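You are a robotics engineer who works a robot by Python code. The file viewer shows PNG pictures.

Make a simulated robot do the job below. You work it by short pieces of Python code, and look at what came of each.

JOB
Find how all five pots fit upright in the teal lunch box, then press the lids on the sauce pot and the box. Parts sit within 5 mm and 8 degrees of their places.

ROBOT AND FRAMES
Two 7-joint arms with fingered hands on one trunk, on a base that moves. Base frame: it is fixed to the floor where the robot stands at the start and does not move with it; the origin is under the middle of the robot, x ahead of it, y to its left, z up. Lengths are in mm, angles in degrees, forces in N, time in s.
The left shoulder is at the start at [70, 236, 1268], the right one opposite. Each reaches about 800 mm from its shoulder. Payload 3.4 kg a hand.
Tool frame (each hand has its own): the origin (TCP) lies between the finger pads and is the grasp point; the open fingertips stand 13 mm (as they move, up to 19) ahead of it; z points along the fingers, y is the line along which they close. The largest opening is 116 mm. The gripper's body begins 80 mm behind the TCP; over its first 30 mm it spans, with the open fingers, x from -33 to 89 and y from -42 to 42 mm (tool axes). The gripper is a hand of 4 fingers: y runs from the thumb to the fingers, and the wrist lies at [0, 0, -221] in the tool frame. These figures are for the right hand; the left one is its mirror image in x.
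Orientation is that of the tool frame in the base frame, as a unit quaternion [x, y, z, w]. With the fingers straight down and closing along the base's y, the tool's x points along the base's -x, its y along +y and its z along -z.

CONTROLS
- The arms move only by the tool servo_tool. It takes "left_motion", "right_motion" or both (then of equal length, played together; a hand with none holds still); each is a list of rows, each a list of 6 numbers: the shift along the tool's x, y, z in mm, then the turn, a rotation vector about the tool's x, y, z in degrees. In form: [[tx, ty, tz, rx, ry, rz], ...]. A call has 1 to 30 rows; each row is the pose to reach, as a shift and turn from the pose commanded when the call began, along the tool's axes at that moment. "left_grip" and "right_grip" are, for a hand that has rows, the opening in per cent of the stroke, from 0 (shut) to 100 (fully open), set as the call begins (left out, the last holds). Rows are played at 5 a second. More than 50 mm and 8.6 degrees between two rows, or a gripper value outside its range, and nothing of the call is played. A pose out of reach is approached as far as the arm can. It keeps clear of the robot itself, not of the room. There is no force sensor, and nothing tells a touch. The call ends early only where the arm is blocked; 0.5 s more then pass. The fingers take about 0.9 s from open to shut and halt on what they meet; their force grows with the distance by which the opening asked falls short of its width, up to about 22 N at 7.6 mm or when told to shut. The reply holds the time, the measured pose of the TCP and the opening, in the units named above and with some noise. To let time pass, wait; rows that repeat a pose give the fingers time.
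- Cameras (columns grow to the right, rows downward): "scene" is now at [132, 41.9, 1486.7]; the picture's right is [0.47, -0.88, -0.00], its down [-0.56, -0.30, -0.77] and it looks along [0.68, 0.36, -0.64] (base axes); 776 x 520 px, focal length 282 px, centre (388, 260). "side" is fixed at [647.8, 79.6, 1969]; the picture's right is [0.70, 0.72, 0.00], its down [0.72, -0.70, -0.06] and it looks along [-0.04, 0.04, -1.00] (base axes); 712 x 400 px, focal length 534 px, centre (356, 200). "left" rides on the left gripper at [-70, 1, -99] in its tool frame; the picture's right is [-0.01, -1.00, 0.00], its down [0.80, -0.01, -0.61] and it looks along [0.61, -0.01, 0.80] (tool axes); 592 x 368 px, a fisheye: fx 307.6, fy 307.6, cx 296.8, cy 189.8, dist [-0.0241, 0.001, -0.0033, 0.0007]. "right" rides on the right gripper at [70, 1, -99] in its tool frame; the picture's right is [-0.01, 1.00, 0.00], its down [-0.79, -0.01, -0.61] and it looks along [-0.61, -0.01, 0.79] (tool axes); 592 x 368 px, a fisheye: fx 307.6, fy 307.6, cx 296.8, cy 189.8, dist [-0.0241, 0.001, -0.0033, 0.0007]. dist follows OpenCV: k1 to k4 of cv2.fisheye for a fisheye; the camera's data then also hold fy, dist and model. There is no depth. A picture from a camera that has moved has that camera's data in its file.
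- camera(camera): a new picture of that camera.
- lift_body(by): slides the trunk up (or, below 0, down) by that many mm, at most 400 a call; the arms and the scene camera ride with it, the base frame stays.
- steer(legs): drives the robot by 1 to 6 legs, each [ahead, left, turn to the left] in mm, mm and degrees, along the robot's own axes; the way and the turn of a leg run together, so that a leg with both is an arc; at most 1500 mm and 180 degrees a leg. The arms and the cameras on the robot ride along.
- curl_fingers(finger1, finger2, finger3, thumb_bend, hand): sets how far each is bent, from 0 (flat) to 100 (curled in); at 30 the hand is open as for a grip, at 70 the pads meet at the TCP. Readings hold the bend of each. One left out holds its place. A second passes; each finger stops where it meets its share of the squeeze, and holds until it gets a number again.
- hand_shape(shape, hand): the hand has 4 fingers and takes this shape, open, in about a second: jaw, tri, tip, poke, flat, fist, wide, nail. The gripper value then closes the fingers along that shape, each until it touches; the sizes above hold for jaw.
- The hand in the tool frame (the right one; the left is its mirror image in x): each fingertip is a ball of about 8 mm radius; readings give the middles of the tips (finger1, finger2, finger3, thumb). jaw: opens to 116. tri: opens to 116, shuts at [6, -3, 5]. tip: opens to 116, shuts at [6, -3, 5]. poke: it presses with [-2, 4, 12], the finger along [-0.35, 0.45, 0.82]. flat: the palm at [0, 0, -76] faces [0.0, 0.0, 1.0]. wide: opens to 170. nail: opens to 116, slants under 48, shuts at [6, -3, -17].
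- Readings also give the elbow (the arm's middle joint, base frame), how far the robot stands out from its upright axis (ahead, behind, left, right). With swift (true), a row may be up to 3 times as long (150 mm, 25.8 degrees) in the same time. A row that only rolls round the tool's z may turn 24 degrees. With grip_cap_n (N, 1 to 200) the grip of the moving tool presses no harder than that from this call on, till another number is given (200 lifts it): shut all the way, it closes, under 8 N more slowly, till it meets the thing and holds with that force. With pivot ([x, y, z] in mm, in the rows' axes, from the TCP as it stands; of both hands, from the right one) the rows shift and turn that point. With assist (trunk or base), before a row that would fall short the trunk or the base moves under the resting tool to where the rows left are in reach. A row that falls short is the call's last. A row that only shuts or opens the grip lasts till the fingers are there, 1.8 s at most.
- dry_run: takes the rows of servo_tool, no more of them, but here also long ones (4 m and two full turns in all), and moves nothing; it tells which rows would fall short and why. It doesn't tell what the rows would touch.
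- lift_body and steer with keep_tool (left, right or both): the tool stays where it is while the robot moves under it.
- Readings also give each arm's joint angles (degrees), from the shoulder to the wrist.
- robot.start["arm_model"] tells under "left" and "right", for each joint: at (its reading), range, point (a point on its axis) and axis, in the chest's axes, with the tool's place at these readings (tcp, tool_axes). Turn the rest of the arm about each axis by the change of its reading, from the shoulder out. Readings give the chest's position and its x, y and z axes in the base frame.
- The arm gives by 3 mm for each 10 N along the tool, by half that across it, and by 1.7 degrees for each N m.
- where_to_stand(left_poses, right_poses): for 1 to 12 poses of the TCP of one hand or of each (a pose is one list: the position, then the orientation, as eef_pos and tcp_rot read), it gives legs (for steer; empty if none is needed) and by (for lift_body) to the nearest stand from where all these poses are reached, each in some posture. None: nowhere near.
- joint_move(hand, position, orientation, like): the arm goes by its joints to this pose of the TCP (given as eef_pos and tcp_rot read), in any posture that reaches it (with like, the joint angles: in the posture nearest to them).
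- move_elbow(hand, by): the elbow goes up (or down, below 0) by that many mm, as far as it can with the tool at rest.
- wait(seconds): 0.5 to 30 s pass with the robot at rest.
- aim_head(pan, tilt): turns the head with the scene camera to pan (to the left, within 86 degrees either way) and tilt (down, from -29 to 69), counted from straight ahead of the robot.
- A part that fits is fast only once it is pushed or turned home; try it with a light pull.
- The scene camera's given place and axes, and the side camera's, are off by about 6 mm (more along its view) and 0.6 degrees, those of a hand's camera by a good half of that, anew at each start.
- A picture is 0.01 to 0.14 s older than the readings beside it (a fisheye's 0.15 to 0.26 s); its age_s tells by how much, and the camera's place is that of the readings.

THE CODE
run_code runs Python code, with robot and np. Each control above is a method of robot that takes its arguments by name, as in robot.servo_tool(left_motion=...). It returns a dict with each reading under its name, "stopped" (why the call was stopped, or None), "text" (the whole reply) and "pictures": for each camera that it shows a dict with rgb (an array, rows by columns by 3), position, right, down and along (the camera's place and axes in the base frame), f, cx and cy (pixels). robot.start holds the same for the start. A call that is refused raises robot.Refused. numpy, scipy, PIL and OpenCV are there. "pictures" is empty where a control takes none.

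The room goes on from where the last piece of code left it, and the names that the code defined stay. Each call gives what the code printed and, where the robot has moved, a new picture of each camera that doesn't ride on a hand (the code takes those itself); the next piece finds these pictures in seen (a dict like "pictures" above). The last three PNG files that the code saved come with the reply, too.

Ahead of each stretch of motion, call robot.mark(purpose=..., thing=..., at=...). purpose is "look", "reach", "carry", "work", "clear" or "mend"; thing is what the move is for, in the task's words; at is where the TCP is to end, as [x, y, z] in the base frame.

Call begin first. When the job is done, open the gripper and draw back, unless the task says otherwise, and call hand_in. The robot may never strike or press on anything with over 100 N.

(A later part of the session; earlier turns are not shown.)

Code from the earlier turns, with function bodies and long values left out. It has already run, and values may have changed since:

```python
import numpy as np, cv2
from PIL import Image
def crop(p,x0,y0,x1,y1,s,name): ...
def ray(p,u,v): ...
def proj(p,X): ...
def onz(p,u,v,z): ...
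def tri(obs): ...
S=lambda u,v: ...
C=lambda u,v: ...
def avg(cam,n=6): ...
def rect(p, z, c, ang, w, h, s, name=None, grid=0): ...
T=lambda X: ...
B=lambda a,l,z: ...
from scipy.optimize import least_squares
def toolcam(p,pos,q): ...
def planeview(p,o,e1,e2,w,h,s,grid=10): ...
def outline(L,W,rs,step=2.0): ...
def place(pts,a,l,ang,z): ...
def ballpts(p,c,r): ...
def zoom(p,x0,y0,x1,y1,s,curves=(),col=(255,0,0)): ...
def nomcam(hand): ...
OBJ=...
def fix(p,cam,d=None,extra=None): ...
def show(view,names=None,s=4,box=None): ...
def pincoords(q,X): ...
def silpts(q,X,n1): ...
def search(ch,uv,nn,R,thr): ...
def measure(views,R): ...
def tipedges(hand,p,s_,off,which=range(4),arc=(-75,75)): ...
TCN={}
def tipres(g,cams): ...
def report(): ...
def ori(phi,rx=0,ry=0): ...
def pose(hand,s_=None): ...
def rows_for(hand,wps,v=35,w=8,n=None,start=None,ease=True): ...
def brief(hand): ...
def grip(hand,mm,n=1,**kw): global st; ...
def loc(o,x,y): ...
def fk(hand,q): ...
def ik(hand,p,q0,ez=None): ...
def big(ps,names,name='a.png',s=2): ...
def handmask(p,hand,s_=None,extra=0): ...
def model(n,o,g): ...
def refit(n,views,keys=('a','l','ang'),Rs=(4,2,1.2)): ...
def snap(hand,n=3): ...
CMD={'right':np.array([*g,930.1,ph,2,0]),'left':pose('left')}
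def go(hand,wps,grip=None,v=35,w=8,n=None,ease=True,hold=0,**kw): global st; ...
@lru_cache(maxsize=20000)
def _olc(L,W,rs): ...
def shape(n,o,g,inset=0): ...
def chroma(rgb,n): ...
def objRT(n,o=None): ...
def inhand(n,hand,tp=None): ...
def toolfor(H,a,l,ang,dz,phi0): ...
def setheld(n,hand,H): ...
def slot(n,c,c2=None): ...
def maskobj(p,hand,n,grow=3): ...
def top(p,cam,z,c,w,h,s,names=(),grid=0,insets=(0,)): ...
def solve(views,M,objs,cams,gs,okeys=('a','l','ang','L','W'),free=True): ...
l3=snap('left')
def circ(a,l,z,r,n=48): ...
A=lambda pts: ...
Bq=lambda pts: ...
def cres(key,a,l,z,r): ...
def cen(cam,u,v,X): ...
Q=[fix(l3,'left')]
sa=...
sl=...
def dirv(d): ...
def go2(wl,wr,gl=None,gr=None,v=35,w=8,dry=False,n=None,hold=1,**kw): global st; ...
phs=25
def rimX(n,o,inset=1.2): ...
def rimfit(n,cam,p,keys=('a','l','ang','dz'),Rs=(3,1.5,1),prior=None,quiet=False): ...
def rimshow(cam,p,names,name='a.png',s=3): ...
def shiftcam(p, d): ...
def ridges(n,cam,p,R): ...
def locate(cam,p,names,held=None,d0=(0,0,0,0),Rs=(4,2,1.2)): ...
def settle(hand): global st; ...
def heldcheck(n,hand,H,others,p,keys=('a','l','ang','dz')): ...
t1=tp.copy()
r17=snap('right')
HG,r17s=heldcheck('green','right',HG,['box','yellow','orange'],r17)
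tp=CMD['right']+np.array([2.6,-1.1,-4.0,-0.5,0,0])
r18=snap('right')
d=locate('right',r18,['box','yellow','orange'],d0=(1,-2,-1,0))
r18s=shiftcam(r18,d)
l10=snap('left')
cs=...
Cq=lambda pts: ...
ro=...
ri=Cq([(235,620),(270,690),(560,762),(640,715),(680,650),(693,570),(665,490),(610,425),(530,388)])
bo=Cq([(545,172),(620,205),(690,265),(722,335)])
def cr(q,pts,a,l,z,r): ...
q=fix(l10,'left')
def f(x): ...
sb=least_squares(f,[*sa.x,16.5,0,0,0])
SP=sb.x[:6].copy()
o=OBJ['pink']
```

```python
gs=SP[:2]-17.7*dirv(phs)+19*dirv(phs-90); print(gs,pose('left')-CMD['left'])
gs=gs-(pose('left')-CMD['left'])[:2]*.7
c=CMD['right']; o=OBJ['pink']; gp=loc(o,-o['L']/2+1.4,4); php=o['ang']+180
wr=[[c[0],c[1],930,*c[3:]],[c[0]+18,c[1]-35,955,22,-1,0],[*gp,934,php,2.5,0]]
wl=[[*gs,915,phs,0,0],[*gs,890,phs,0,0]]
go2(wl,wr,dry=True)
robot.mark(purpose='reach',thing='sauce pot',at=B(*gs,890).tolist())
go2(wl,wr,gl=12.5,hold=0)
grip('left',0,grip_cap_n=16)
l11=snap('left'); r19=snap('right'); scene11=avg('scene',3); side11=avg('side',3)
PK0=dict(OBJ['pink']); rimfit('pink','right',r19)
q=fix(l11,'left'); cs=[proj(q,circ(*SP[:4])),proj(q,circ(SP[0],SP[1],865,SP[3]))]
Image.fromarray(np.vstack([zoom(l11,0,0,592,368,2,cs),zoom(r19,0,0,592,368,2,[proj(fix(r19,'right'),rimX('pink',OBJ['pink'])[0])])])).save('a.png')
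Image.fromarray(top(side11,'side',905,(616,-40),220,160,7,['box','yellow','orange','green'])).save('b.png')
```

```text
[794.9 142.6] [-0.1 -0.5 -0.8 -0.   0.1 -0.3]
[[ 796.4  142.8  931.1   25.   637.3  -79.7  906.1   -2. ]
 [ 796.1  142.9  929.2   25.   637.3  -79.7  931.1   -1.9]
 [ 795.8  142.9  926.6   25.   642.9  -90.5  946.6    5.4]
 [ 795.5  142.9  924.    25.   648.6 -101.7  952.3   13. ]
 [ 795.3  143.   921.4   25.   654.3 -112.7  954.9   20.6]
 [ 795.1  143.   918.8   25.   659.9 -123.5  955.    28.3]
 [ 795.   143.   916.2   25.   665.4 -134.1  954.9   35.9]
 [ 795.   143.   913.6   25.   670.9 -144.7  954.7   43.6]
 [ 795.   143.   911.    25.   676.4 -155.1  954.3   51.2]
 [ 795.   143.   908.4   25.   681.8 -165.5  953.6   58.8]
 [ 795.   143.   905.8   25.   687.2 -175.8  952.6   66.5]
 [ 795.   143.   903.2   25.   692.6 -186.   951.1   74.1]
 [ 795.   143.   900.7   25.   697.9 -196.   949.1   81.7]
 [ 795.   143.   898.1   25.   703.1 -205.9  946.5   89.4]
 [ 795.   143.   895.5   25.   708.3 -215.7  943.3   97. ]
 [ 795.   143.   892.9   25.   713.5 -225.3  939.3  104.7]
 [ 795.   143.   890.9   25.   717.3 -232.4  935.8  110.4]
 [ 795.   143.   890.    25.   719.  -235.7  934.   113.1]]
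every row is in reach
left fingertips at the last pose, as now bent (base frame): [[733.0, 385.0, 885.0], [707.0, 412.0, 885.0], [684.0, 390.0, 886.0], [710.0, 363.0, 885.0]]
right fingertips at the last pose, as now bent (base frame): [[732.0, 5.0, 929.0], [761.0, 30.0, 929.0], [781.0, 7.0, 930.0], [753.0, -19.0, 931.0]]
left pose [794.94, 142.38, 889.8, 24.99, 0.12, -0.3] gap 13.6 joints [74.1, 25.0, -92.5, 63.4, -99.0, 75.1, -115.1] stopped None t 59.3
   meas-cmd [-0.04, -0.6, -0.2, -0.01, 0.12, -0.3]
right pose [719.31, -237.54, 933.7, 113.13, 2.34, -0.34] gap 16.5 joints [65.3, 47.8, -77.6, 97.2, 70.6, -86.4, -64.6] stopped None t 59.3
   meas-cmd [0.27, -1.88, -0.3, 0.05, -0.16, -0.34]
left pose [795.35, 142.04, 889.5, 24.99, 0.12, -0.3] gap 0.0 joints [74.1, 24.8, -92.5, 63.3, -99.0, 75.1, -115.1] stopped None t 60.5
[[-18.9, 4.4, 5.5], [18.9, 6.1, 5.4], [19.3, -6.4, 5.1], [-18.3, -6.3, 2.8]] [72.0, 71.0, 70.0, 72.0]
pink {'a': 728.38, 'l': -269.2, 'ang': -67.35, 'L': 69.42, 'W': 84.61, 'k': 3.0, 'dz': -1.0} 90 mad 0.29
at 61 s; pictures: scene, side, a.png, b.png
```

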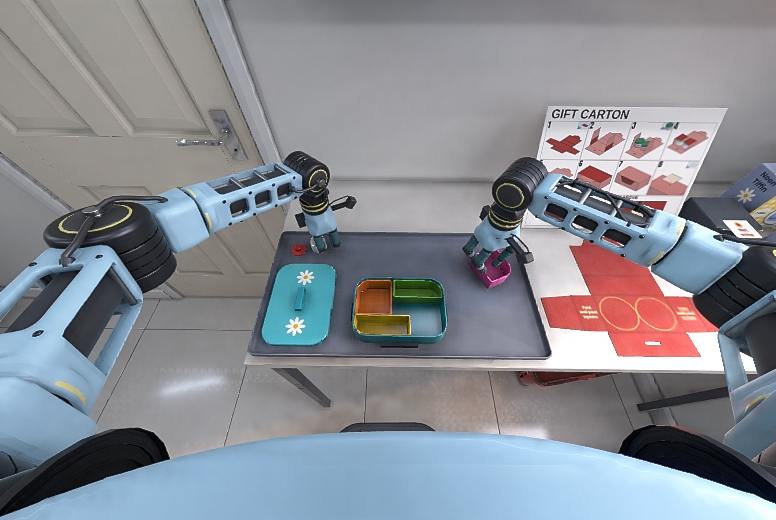

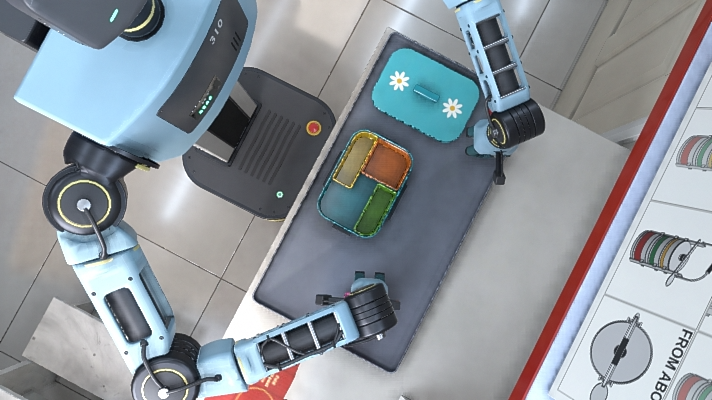

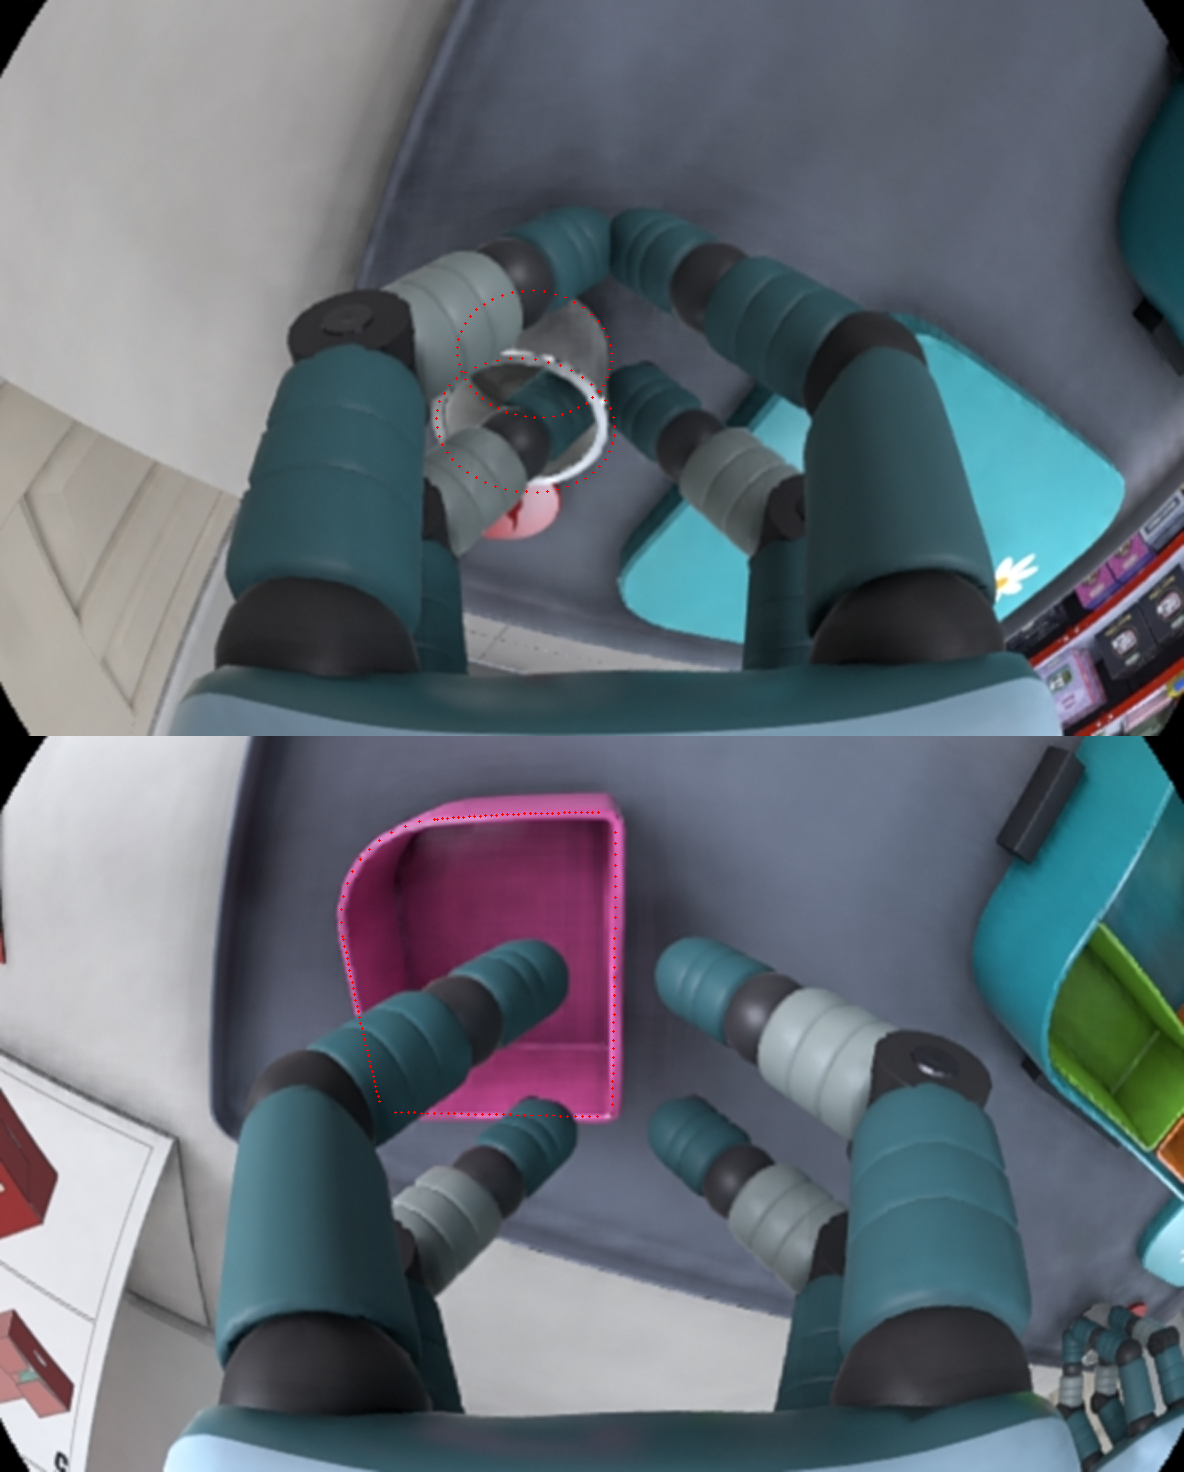

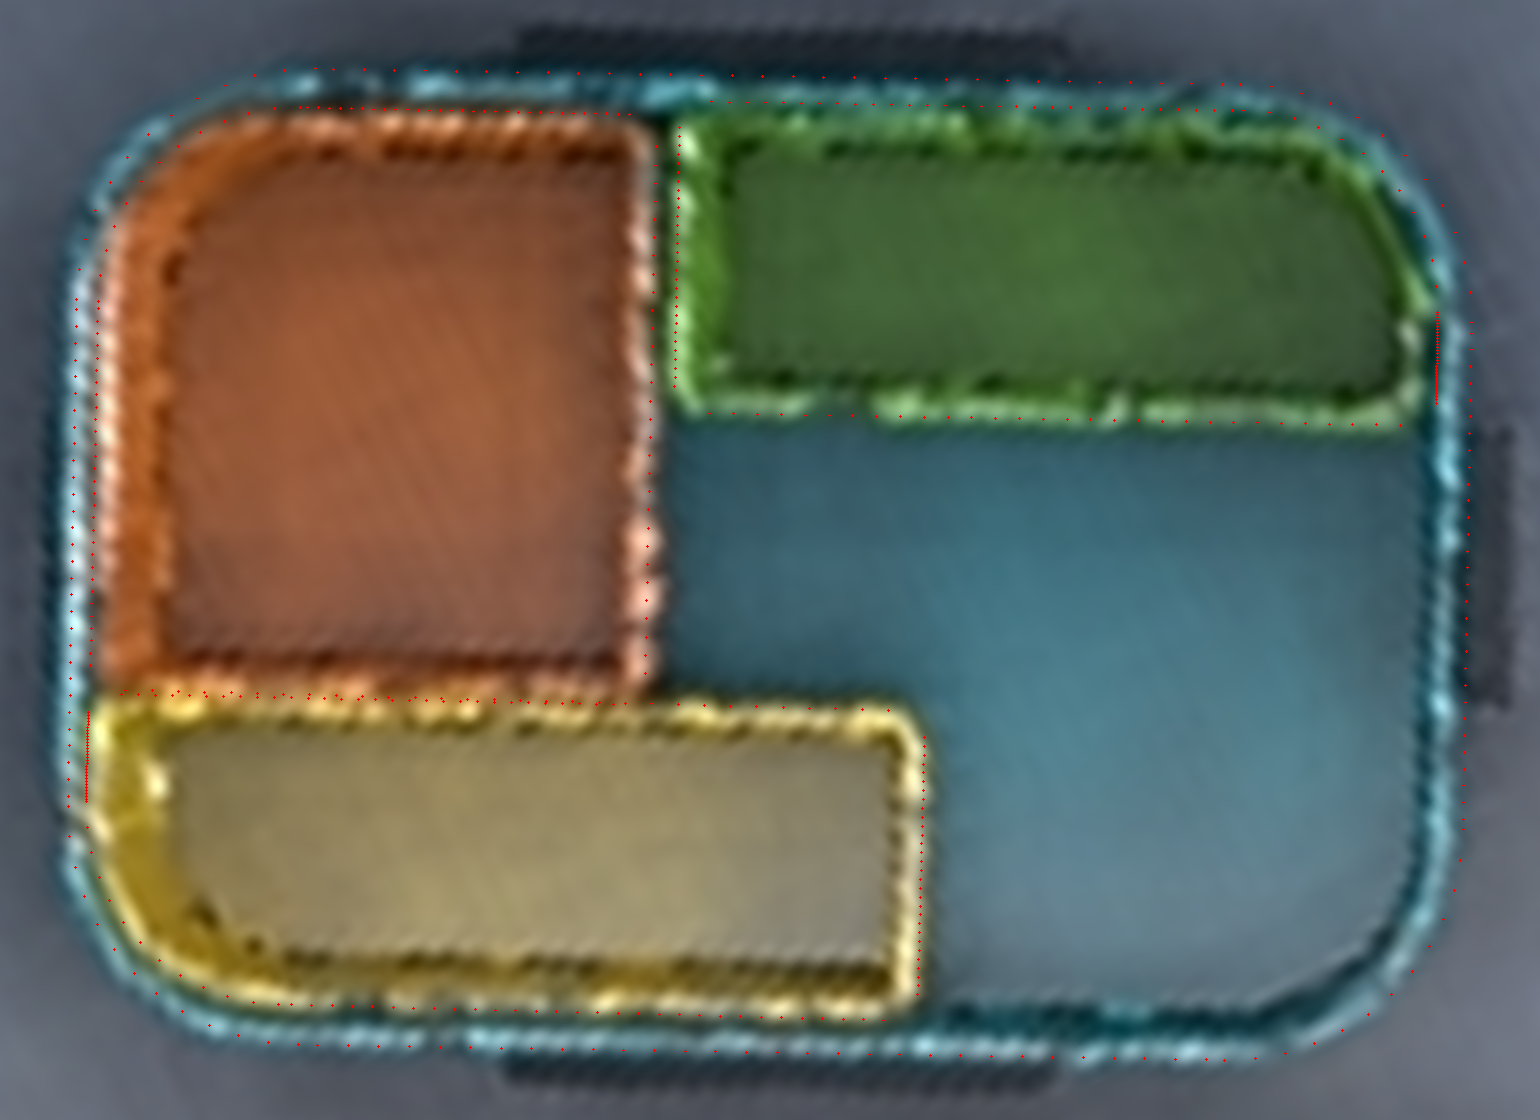

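```python
robot.mark(purpose='carry',thing='sauce pot',at=B(634,-62,893).tolist())
c=CMD['left']
go('left',[[c[0]-3,c[1]-3,932,*c[3:]]],v=15)
l12=snap('left'); scene12=avg('scene',3)
tcv=dict(fix(TCN['left'],'left'))
def circT(x,y,z,r,n=48):
    t=np.linspace(0,2*np.pi,n,endpoint=False); return np.c_[x+r*np.cos(t),y+r*np.sin(t),np.full(n,z)]
cs=[proj(tcv,circT(18,19,-2.6,19.3)),proj(tcv,circT(18,19,24.4,19.3))]
Image.fromarray(np.hstack([zoom(l11,200,130,330,260,7,cs),zoom(l12,200,130,330,260,7,cs)])).save('a.png')
Image.fromarray(zoom(scene12,285,195,355,265,12)).save('b.png')
```

```text
left pose [791.44, 137.65, 933.1, 24.99, 0.12, -0.3] gap 0.0 joints [77.9, 27.6, -91.2, 69.6, -97.8, 79.6, -112.3] stopped None t 62.1
   meas-cmd [-0.53, -2.33, 1.1, -0.01, 0.12, -0.3] chest [226.7, 58.2, 1265.8]
at 62 s; pictures: scene, side, a.png, b.png
```

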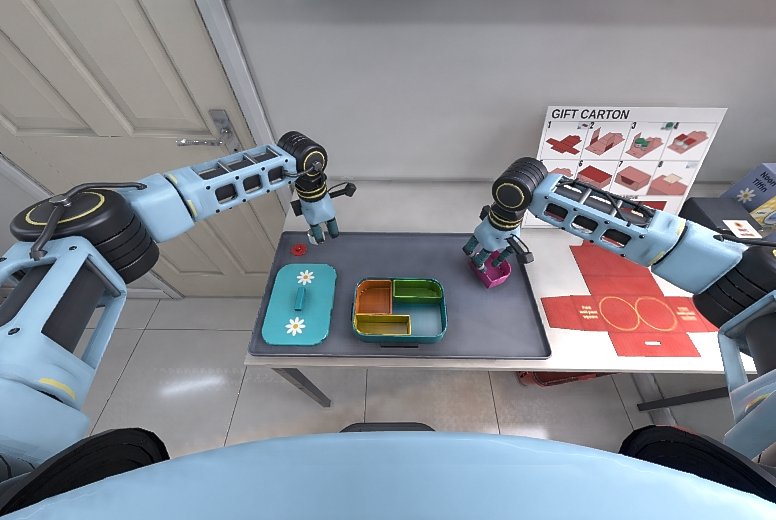

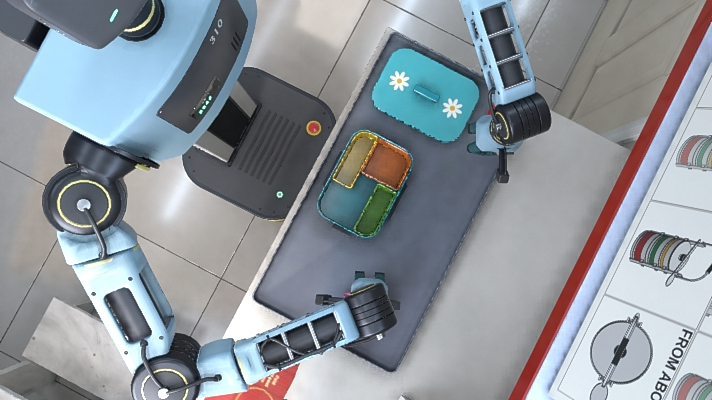

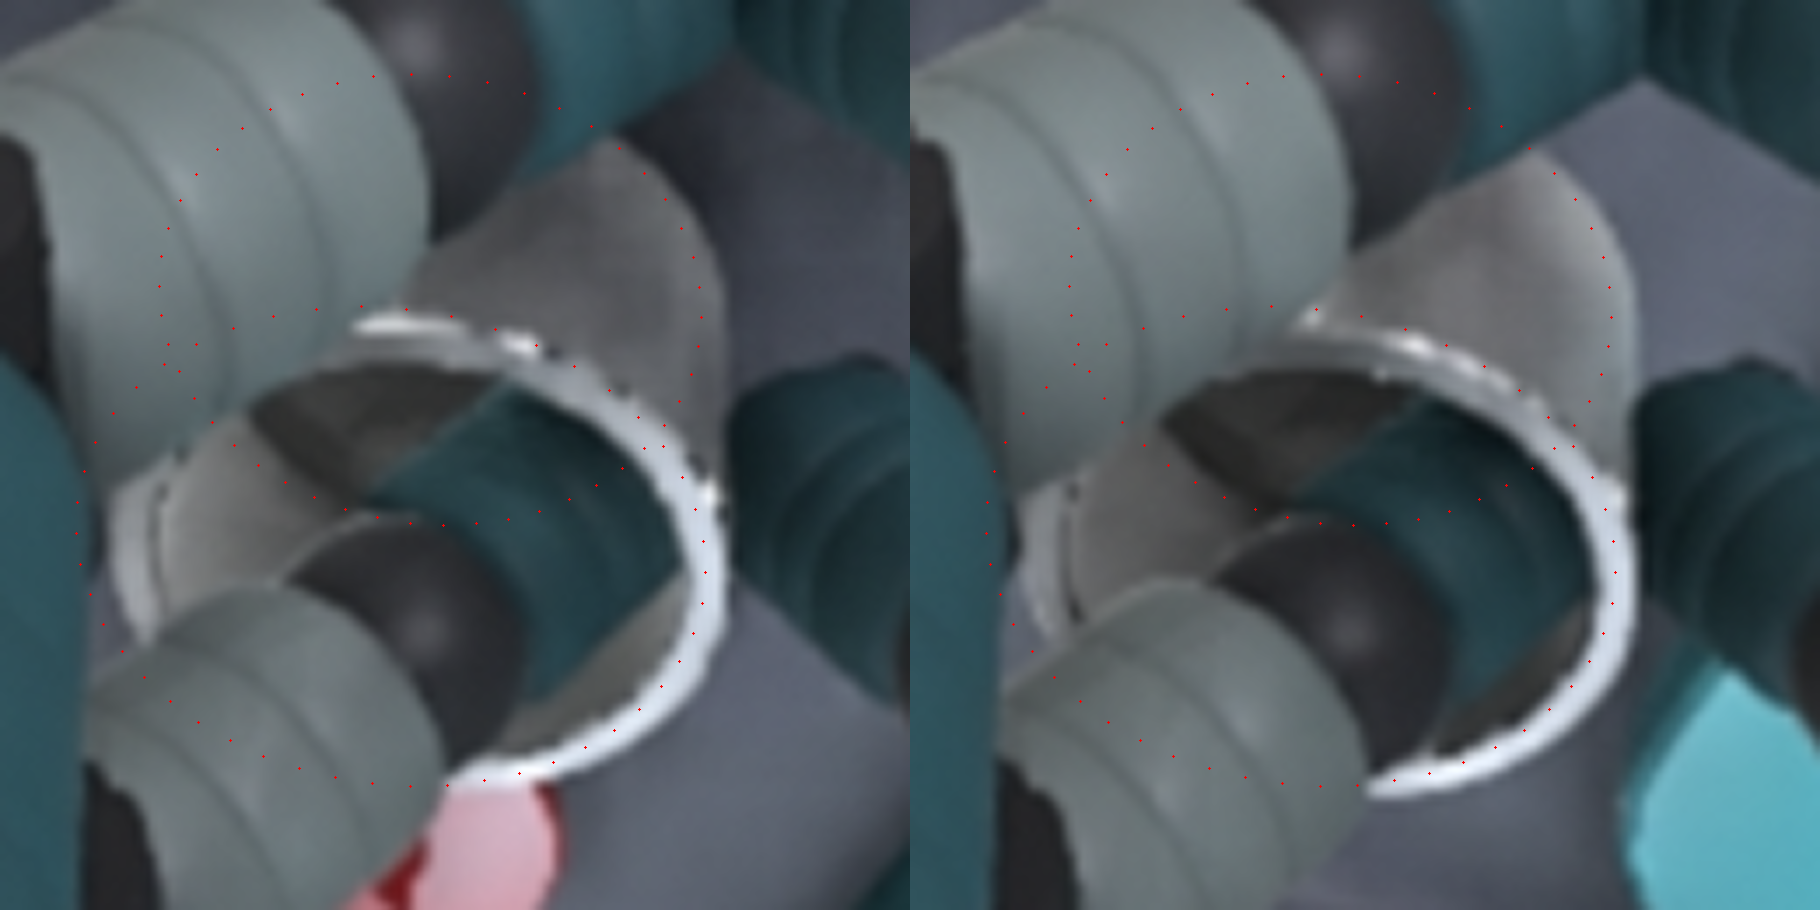

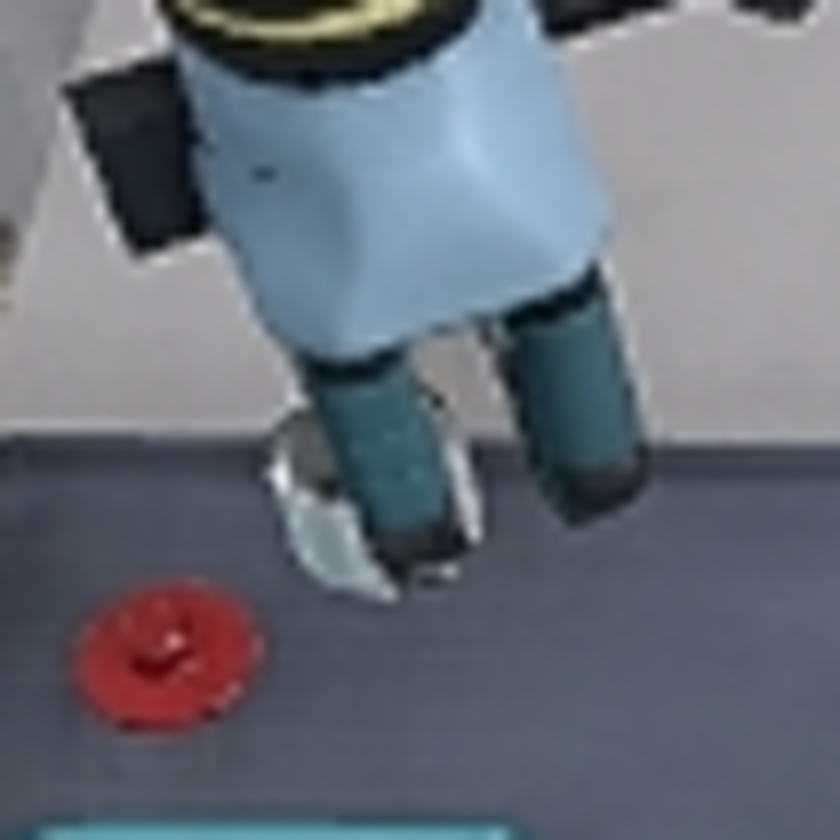

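```python
HS=np.array([18.8,17.7])
def tool_s(a,l,z,phi=89): return [*(np.array([a,l])-HS[0]*dirv(phi+90)-HS[1]*dirv(phi)),z,phi,0,0]
tp=tool_s(613.5,-75,940); c=CMD['left']
w=[[755,85,948,40,0,0],[670,-45,950,76,0,0],tp]
rows,_=rows_for('left',w+[tool_s(613.5,-75,893)],v=30,start=c); print(robot.dry_run(left_motion=rows)['text'])
go('left',w,v=30,hold=3)
l13=snap('left'); scene13=avg('scene',3)
d=locate('left',l13,['box','yellow','orange','green']); l13s=shiftcam(l13,d)
tpm=pose('left'); sc=tpm[:2]+d[:2]+HS[0]*dirv(tpm[3]+90)+HS[1]*dirv(tpm[3]); print('sauce at',sc)
q=fix(l13s,'left')
Image.fromarray(zoom(l13,0,0,592,368,3,[proj(q,rimX(n,OBJ[n])[0]) for n in('box','yellow','orange','green')]+[proj(tcv,circT(*HS,-2.6,19.3)),proj(tcv,circT(*HS,24.4,19.3))])).save('a.png')
Image.fromarray(show(('scene',scene13,['box']),s=12)).save('b.png')
```

```text
every row is in reach
left fingertips at the last pose, as now bent (base frame): [[646.0, 121.0, 889.0], [609.0, 112.0, 888.0], [613.0, 99.0, 888.0], [649.0, 112.0, 890.0]]
left pose [633.26, -95.68, 940.6, 89.12, -0.04, 0.23] gap 0.0 joints [74.1, 2.2, -91.7, 84.0, -105.7, 86.1, -8.5] stopped None t 65.4
   meas-cmd [1.27, -2.66, 0.6, 0.12, -0.04, 0.23] chest [228.0, 56.6, 1266.0]
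camera offset [-0.94, 0.33, -0.3, 0.23] 257 mad 0.41
sauce at [613.8 -77.4]
at 65 s; pictures: scene, side, a.png, b.png
```

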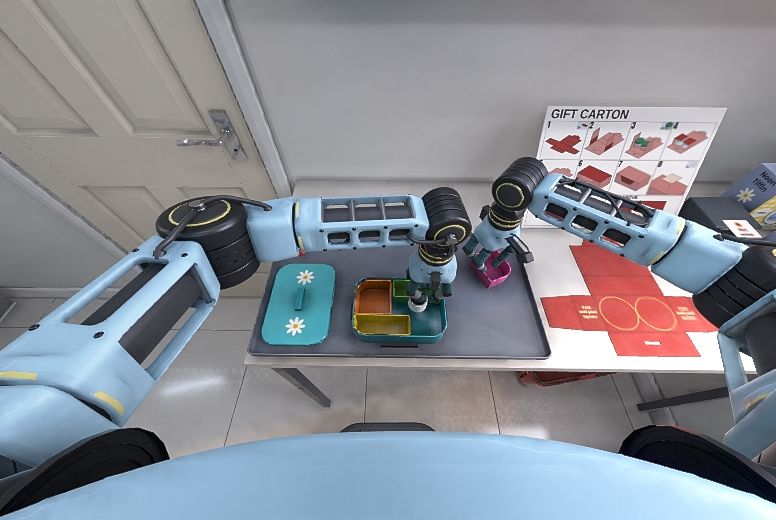

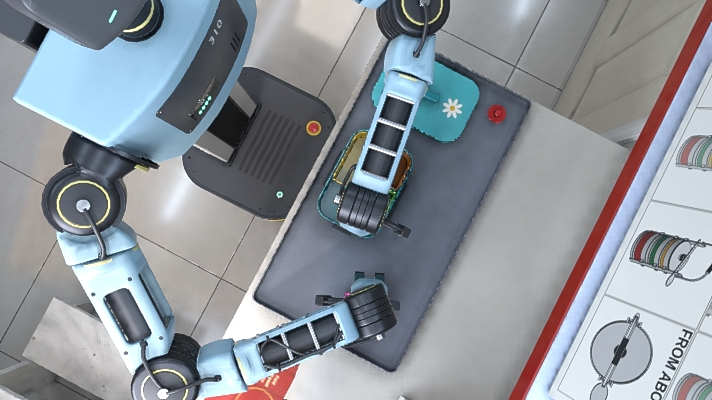

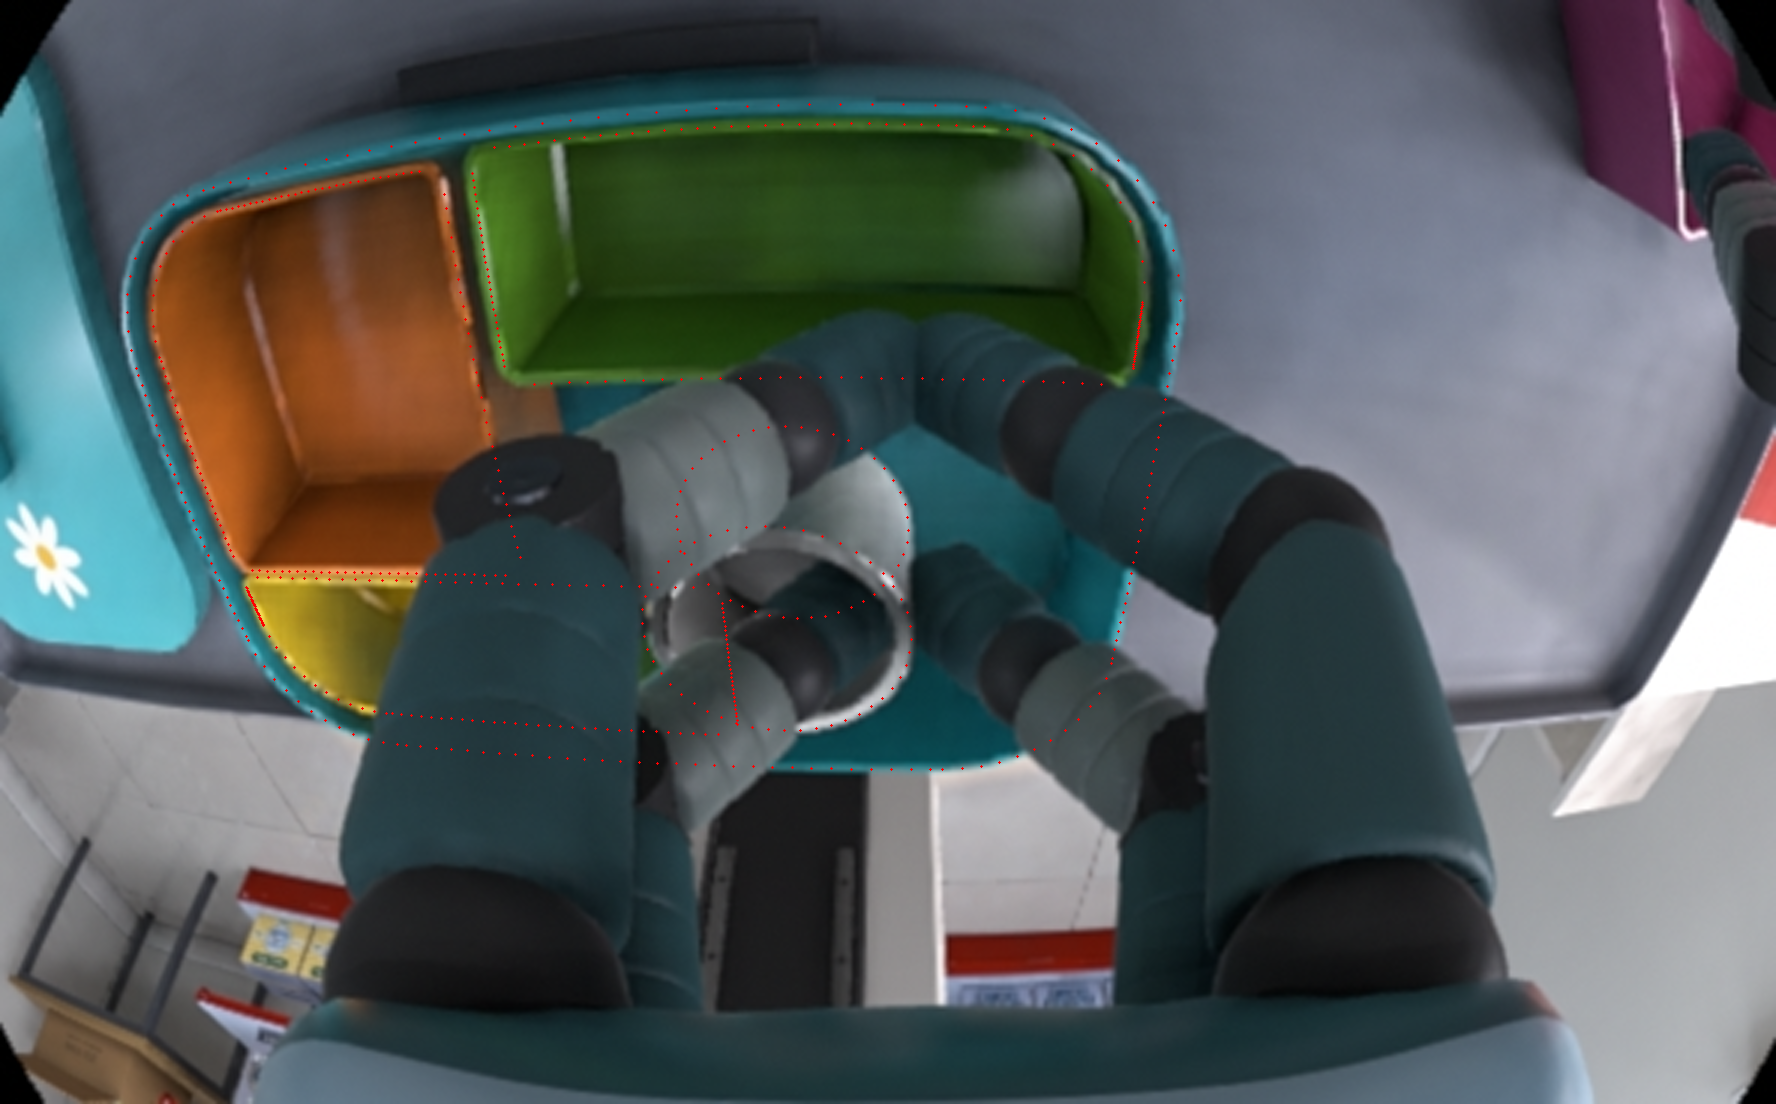

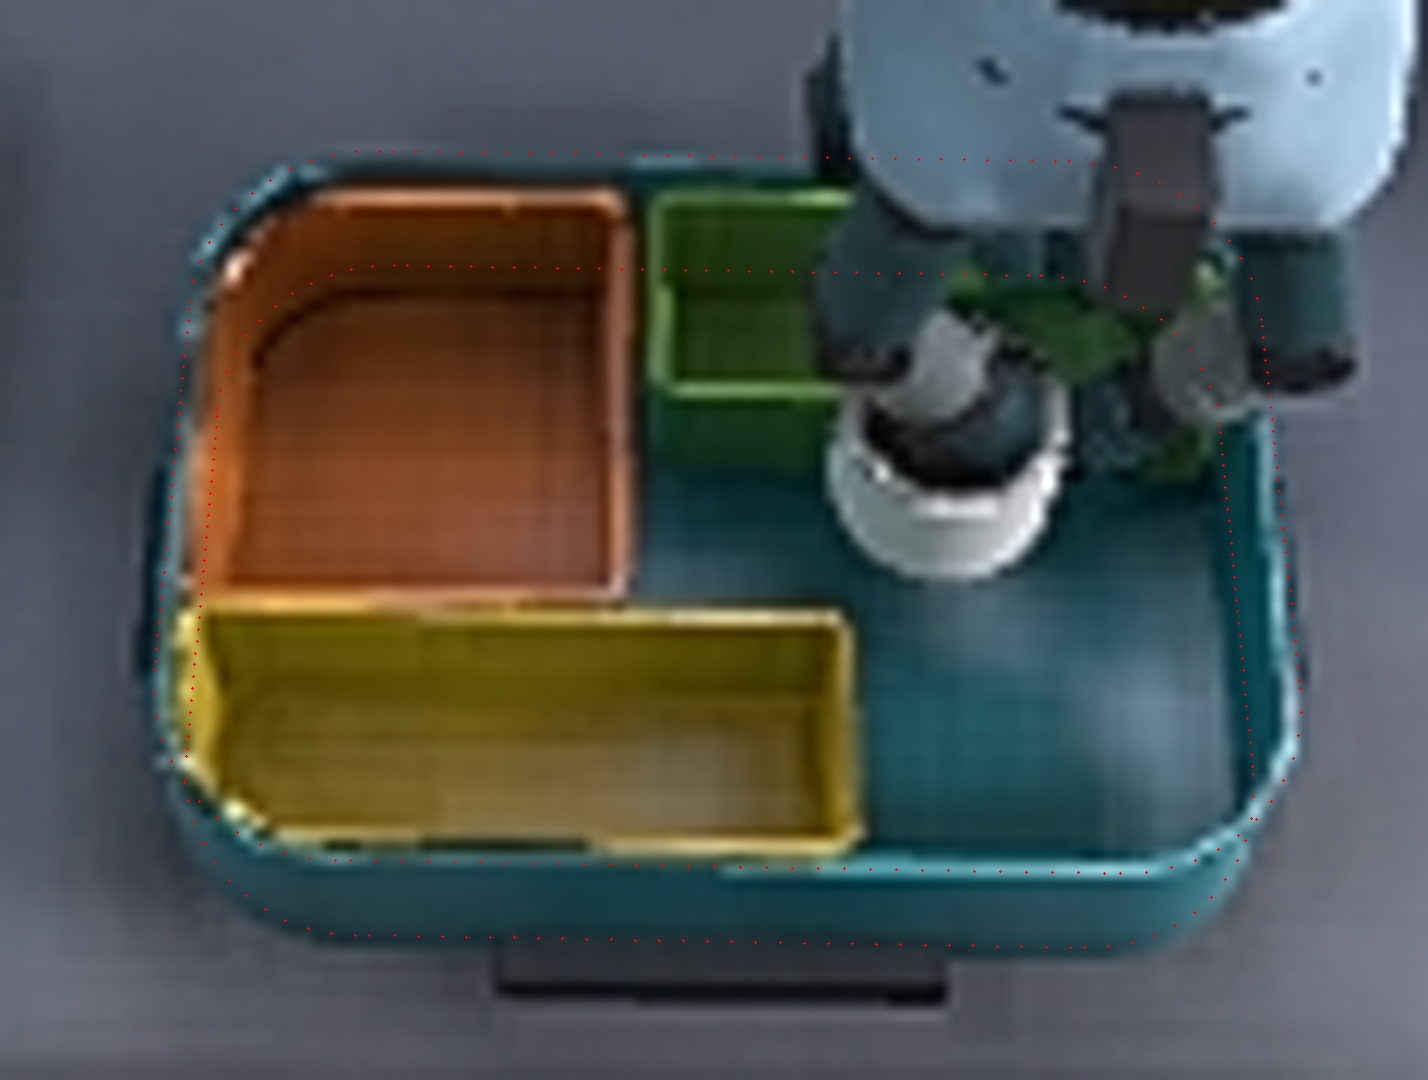

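```python
c=CMD['left'].copy()
P_=lambda a,l,z:[c[0]+a-613.8,c[1]+l+77.4,z,*c[3:]]
go('left',[P_(613.6,-77,912),P_(614.3,-75,898.5),P_(615.7,-62,896),P_(615.8,-47,896)],v=12,hold=3)
l14=snap('left'); scene14=avg('scene',3)
d=locate('left',l14,['box','yellow','orange','green']); l14s=shiftcam(l14,d)
tpm=pose('left'); sc=tpm[:2]+d[:2]+HS[0]*dirv(tpm[3]+90)+HS[1]*dirv(tpm[3]); print('sauce at',sc,'rim z',tpm[2]+d[2]+2.6)
q=fix(l14s,'left')
Image.fromarray(zoom(l14,0,0,592,368,3,[proj(q,rimX(n,OBJ[n])[0]) for n in('box','yellow','orange','green')]+[proj(tcv,circT(*HS,-2.6,19.3))])).save('a.png')
Image.fromarray(show(('scene',scene14,['box']),s=12)).save('b.png')
```

```text
left pose [634.2, -64.98, 896.5, 89.01, -0.04, 0.23] gap 0.0 joints [70.7, 7.6, -95.4, 86.5, -108.8, 81.3, -9.8] stopped None t 67.6
   meas-cmd [0.21, -2.35, 0.5, 0.01, -0.04, 0.23] chest [228.0, 56.7, 1266.0]
camera offset [0.1, 0.73, -1.47, 0.15] 250 mad 0.45
sauce at [615.8 -46.2] rim z 897.6305252928912
at 68 s; pictures: scene, side, a.png, b.png
```

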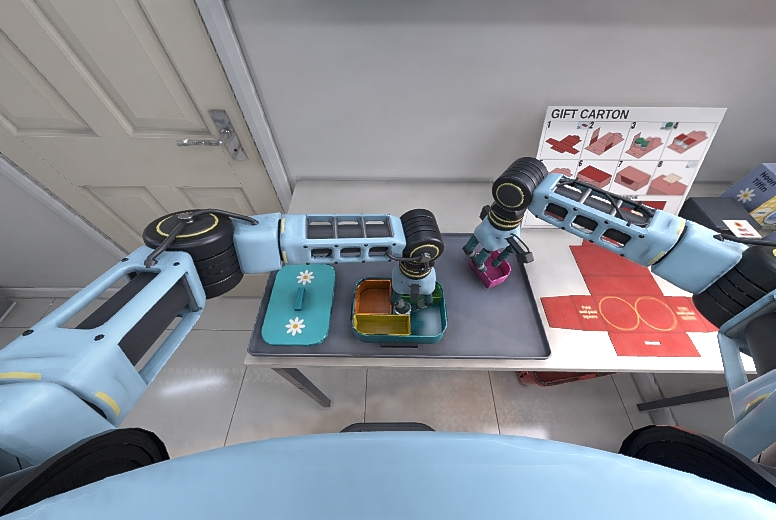

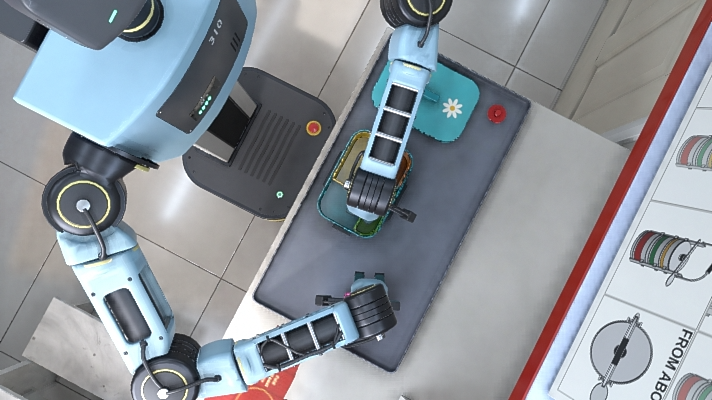

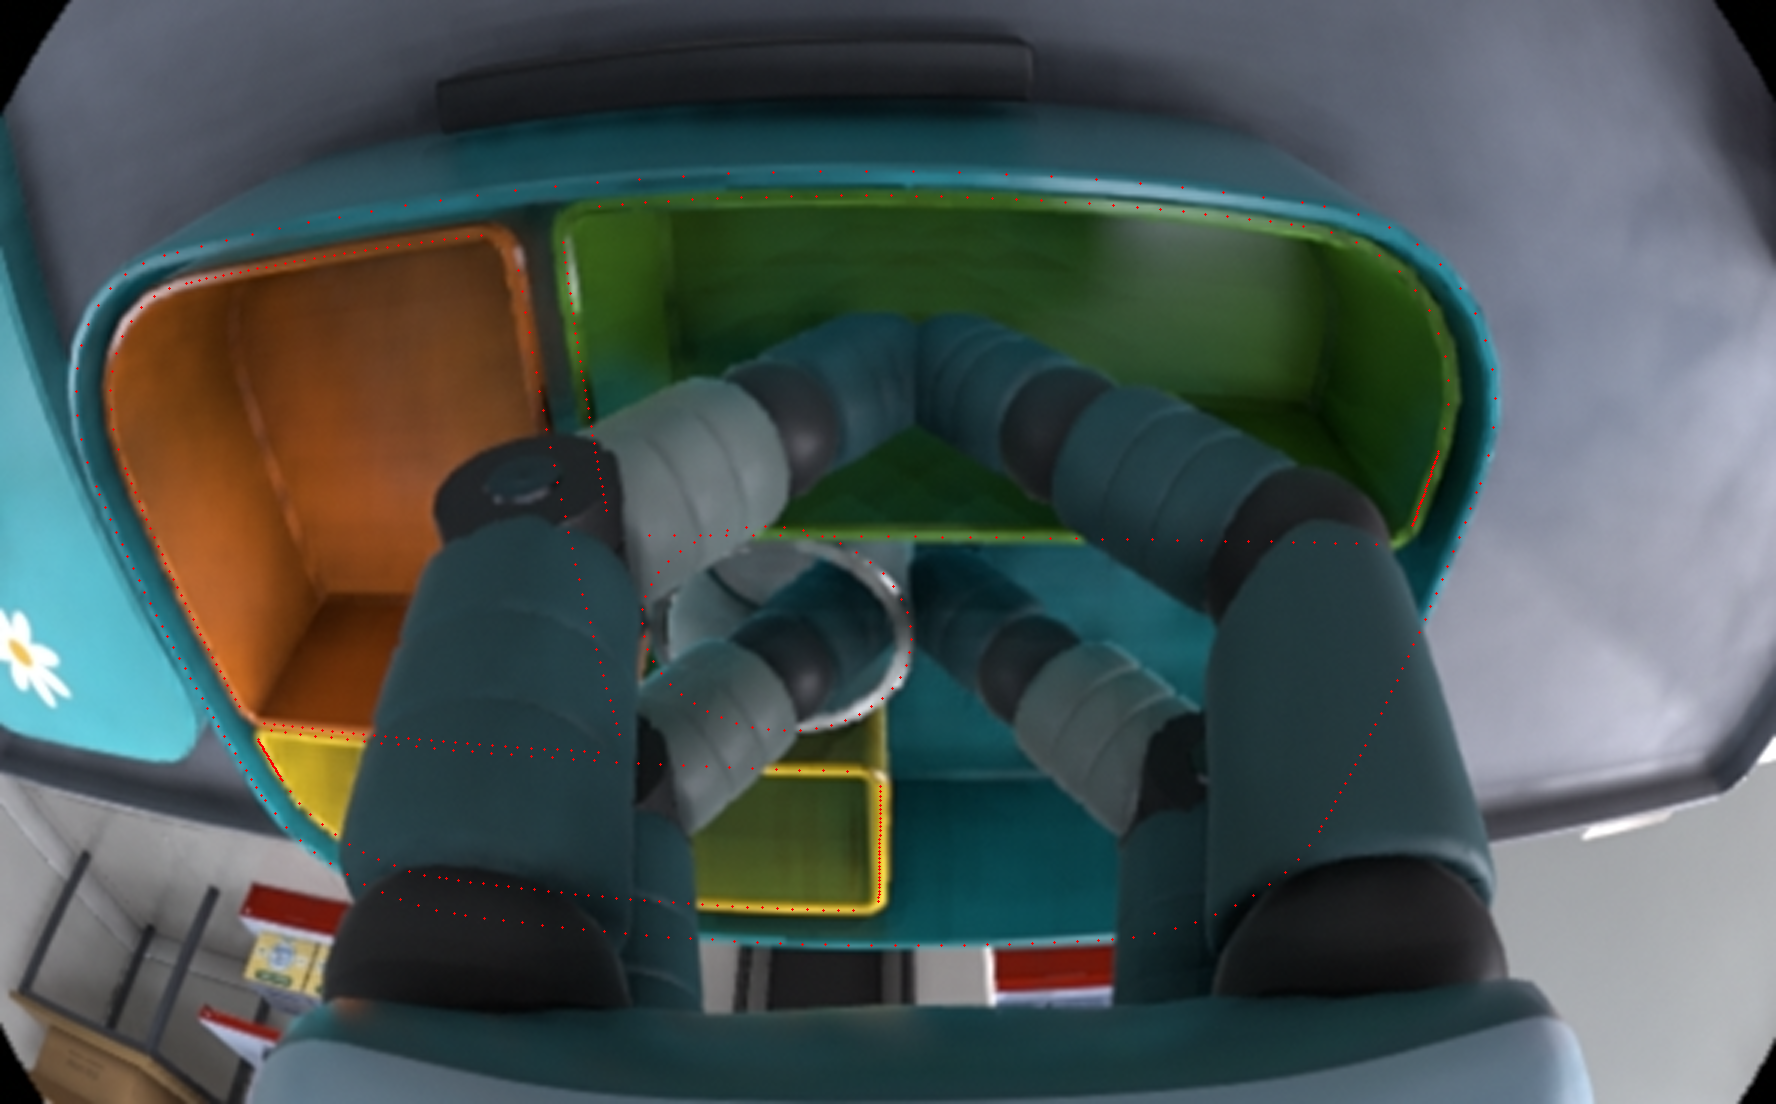

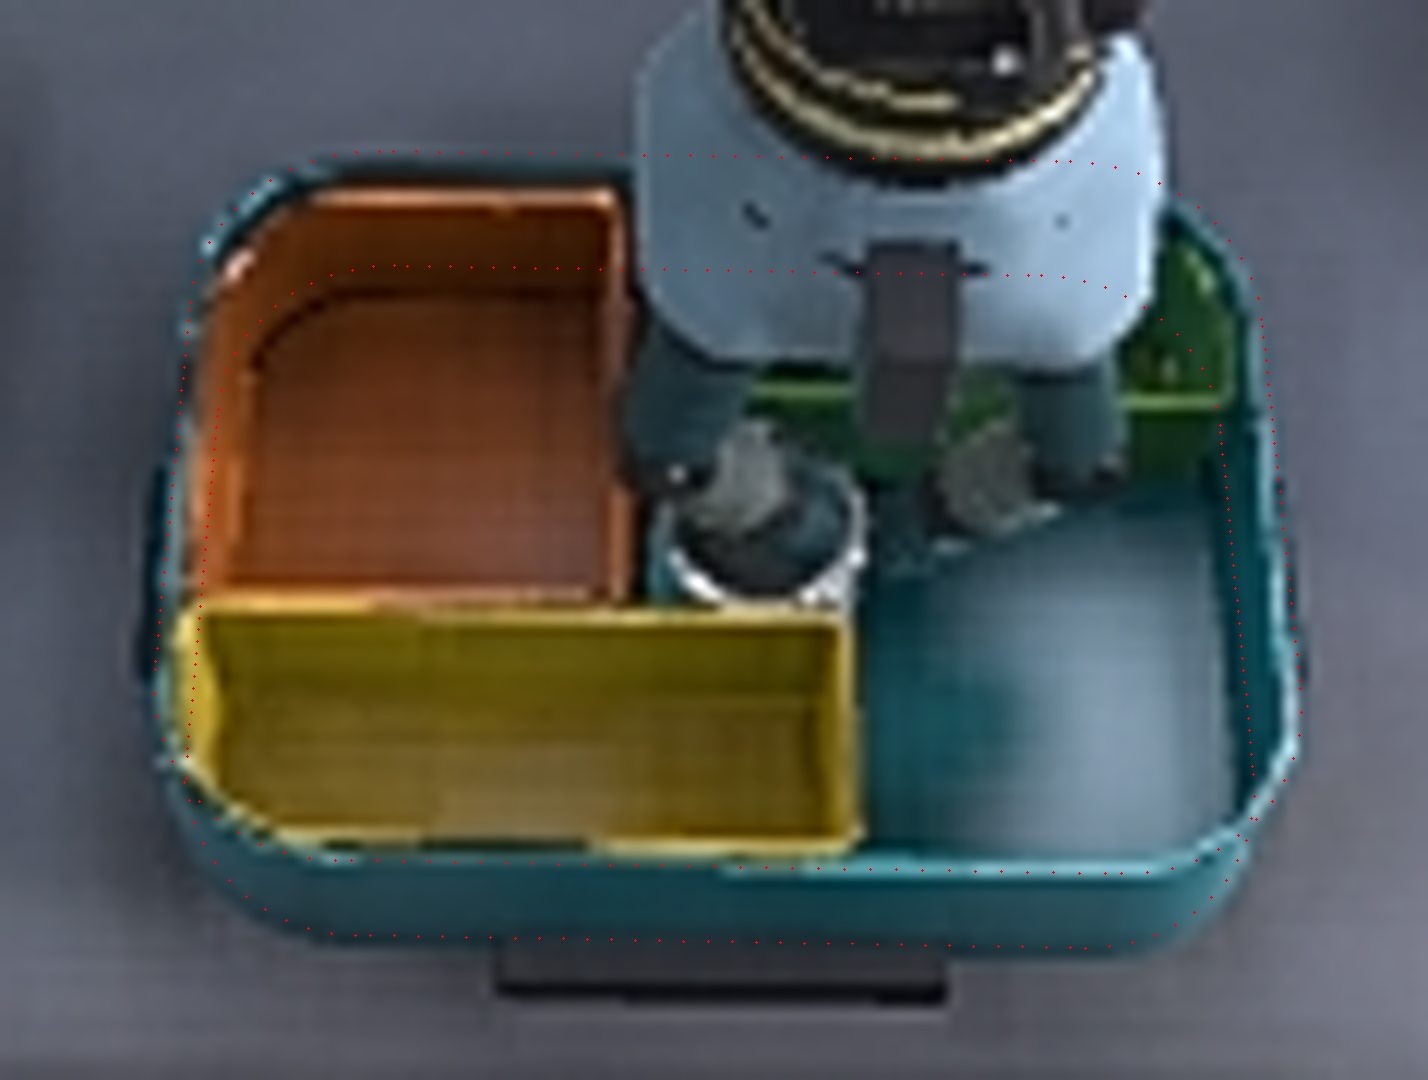

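```python
tp=CMD['left']+np.array([0,3.0,-3.4,0,0,0])
go('left',[tp],n=2)
robot.mark(purpose='clear',thing='sauce pot',at=B(tp[0],tp[1],935).tolist())
grip('left',11)
l15=snap('left')
def tool_at(X,pt,phi,rx=0,ry=0): return [*T(B(*X)-ori(phi,rx,ry)@np.array(pt,float)),phi,rx,ry]
RL=np.array([sl.x[0]-2,sl.x[1]-.3]); c=CMD['left']
hov=tool_at([*RL,915],(-19,0,5),134,0,15); print(hov)
wl=[[c[0],c[1],925,*c[3:]],[c[0]+14,c[1]+30,952,95,0,2],[745,150,958,124,0,11],hov]
o=OBJ['pink']; off=pose('right')-CMD['right']; gp=loc(o,-o['L']/2+1.3,4)-off[:2]; php=o['ang']+180; print(gp,CMD['right'],off)
wr=[[*gp,915,php,2.5,0],[*gp,897.3,php,2.5,0]]
go2(wl,wr,dry=True,v=30)
Image.fromarray(np.hstack([zoom(l14,180,140,340,280,5),zoom(l15,180,140,340,280,5)])).save('a.png')
```

```text
left pose [632.98, -61.72, 893.4, 89.01, -0.04, 0.23] gap 0.0 joints [70.5, 7.8, -95.6, 86.5, -109.0, 81.0, -10.0] stopped None t 68.3
   meas-cmd [-1.01, -2.09, 0.8, 0.01, -0.04, 0.23] chest [227.8, 56.7, 1266.1]
left pose [633.29, -62.67, 892.8, 89.01, -0.04, 0.23] gap 11.4 joints [70.5, 7.9, -95.6, 86.5, -109.1, 81.0, -10.0] stopped None t 69.4
[[-19.3, 13.0, 5.8], [19.2, 14.4, 4.1], [18.9, -14.0, 4.2], [-18.4, -12.9, 3.8]] [67.0, 66.0, 66.0, 66.0]
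[np.float64(780.0125381349238), np.float64(206.11857915447686), np.float64(924.7471909883932), 134, 0, 15]
[ 718.6 -236.1] [ 719.  -235.7  934.   113.1    2.5    0. ] [ 0.7 -0.7  0.7  0.1 -0.4 -0.4]
[[ 634.   -59.6  902.8   89.   719.  -235.7  932.9  113. ]
 [ 634.   -59.6  924.8   89.   718.9 -235.8  930.7  113. ]
 [ 641.6  -43.2  946.4   92.4  718.8 -235.9  927.7  112.9]
 [ 653.8  -17.9  953.    97.1  718.7 -235.9  924.7  112.8]
 [ 667.     8.2  954.7  101.5  718.6 -236.   921.7  112.7]
 [ 680.6   34.1  955.9  105.7  718.6 -236.1  918.7  112.7]
 [ 694.4   59.9  956.8  109.7  718.6 -236.1  915.7  112.7]
 [ 708.4   85.6  957.4  113.7  718.6 -236.1  912.6  112.7]
 [ 722.6  111.1  957.8  117.6  718.6 -236.1  909.6  112.7]
 [ 737.2  136.6  958.   121.7  718.6 -236.1  906.6  112.7]
 [ 751.9  161.6  956.   126.   718.6 -236.1  903.6  112.7]
 [ 765.7  183.8  943.   129.9  718.6 -236.1  900.6  112.7]
 [ 775.4  199.   930.5  132.7  718.6 -236.1  898.4  112.7]
 [ 780.   206.1  924.7  134.   718.6 -236.1  897.3  112.7]]
every row is in reach
left fingertips at the last pose, as now bent (base frame): [[670.0, 464.0, 915.0], [653.0, 432.0, 926.0], [678.0, 419.0, 926.0], [694.0, 452.0, 916.0]]
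right fingertips at the last pose, as now bent (base frame): [[732.0, 5.0, 892.0], [760.0, 30.0, 892.0], [781.0, 7.0, 893.0], [753.0, -19.0, 894.0]]
at 69 s; pictures: scene, side, a.png
```

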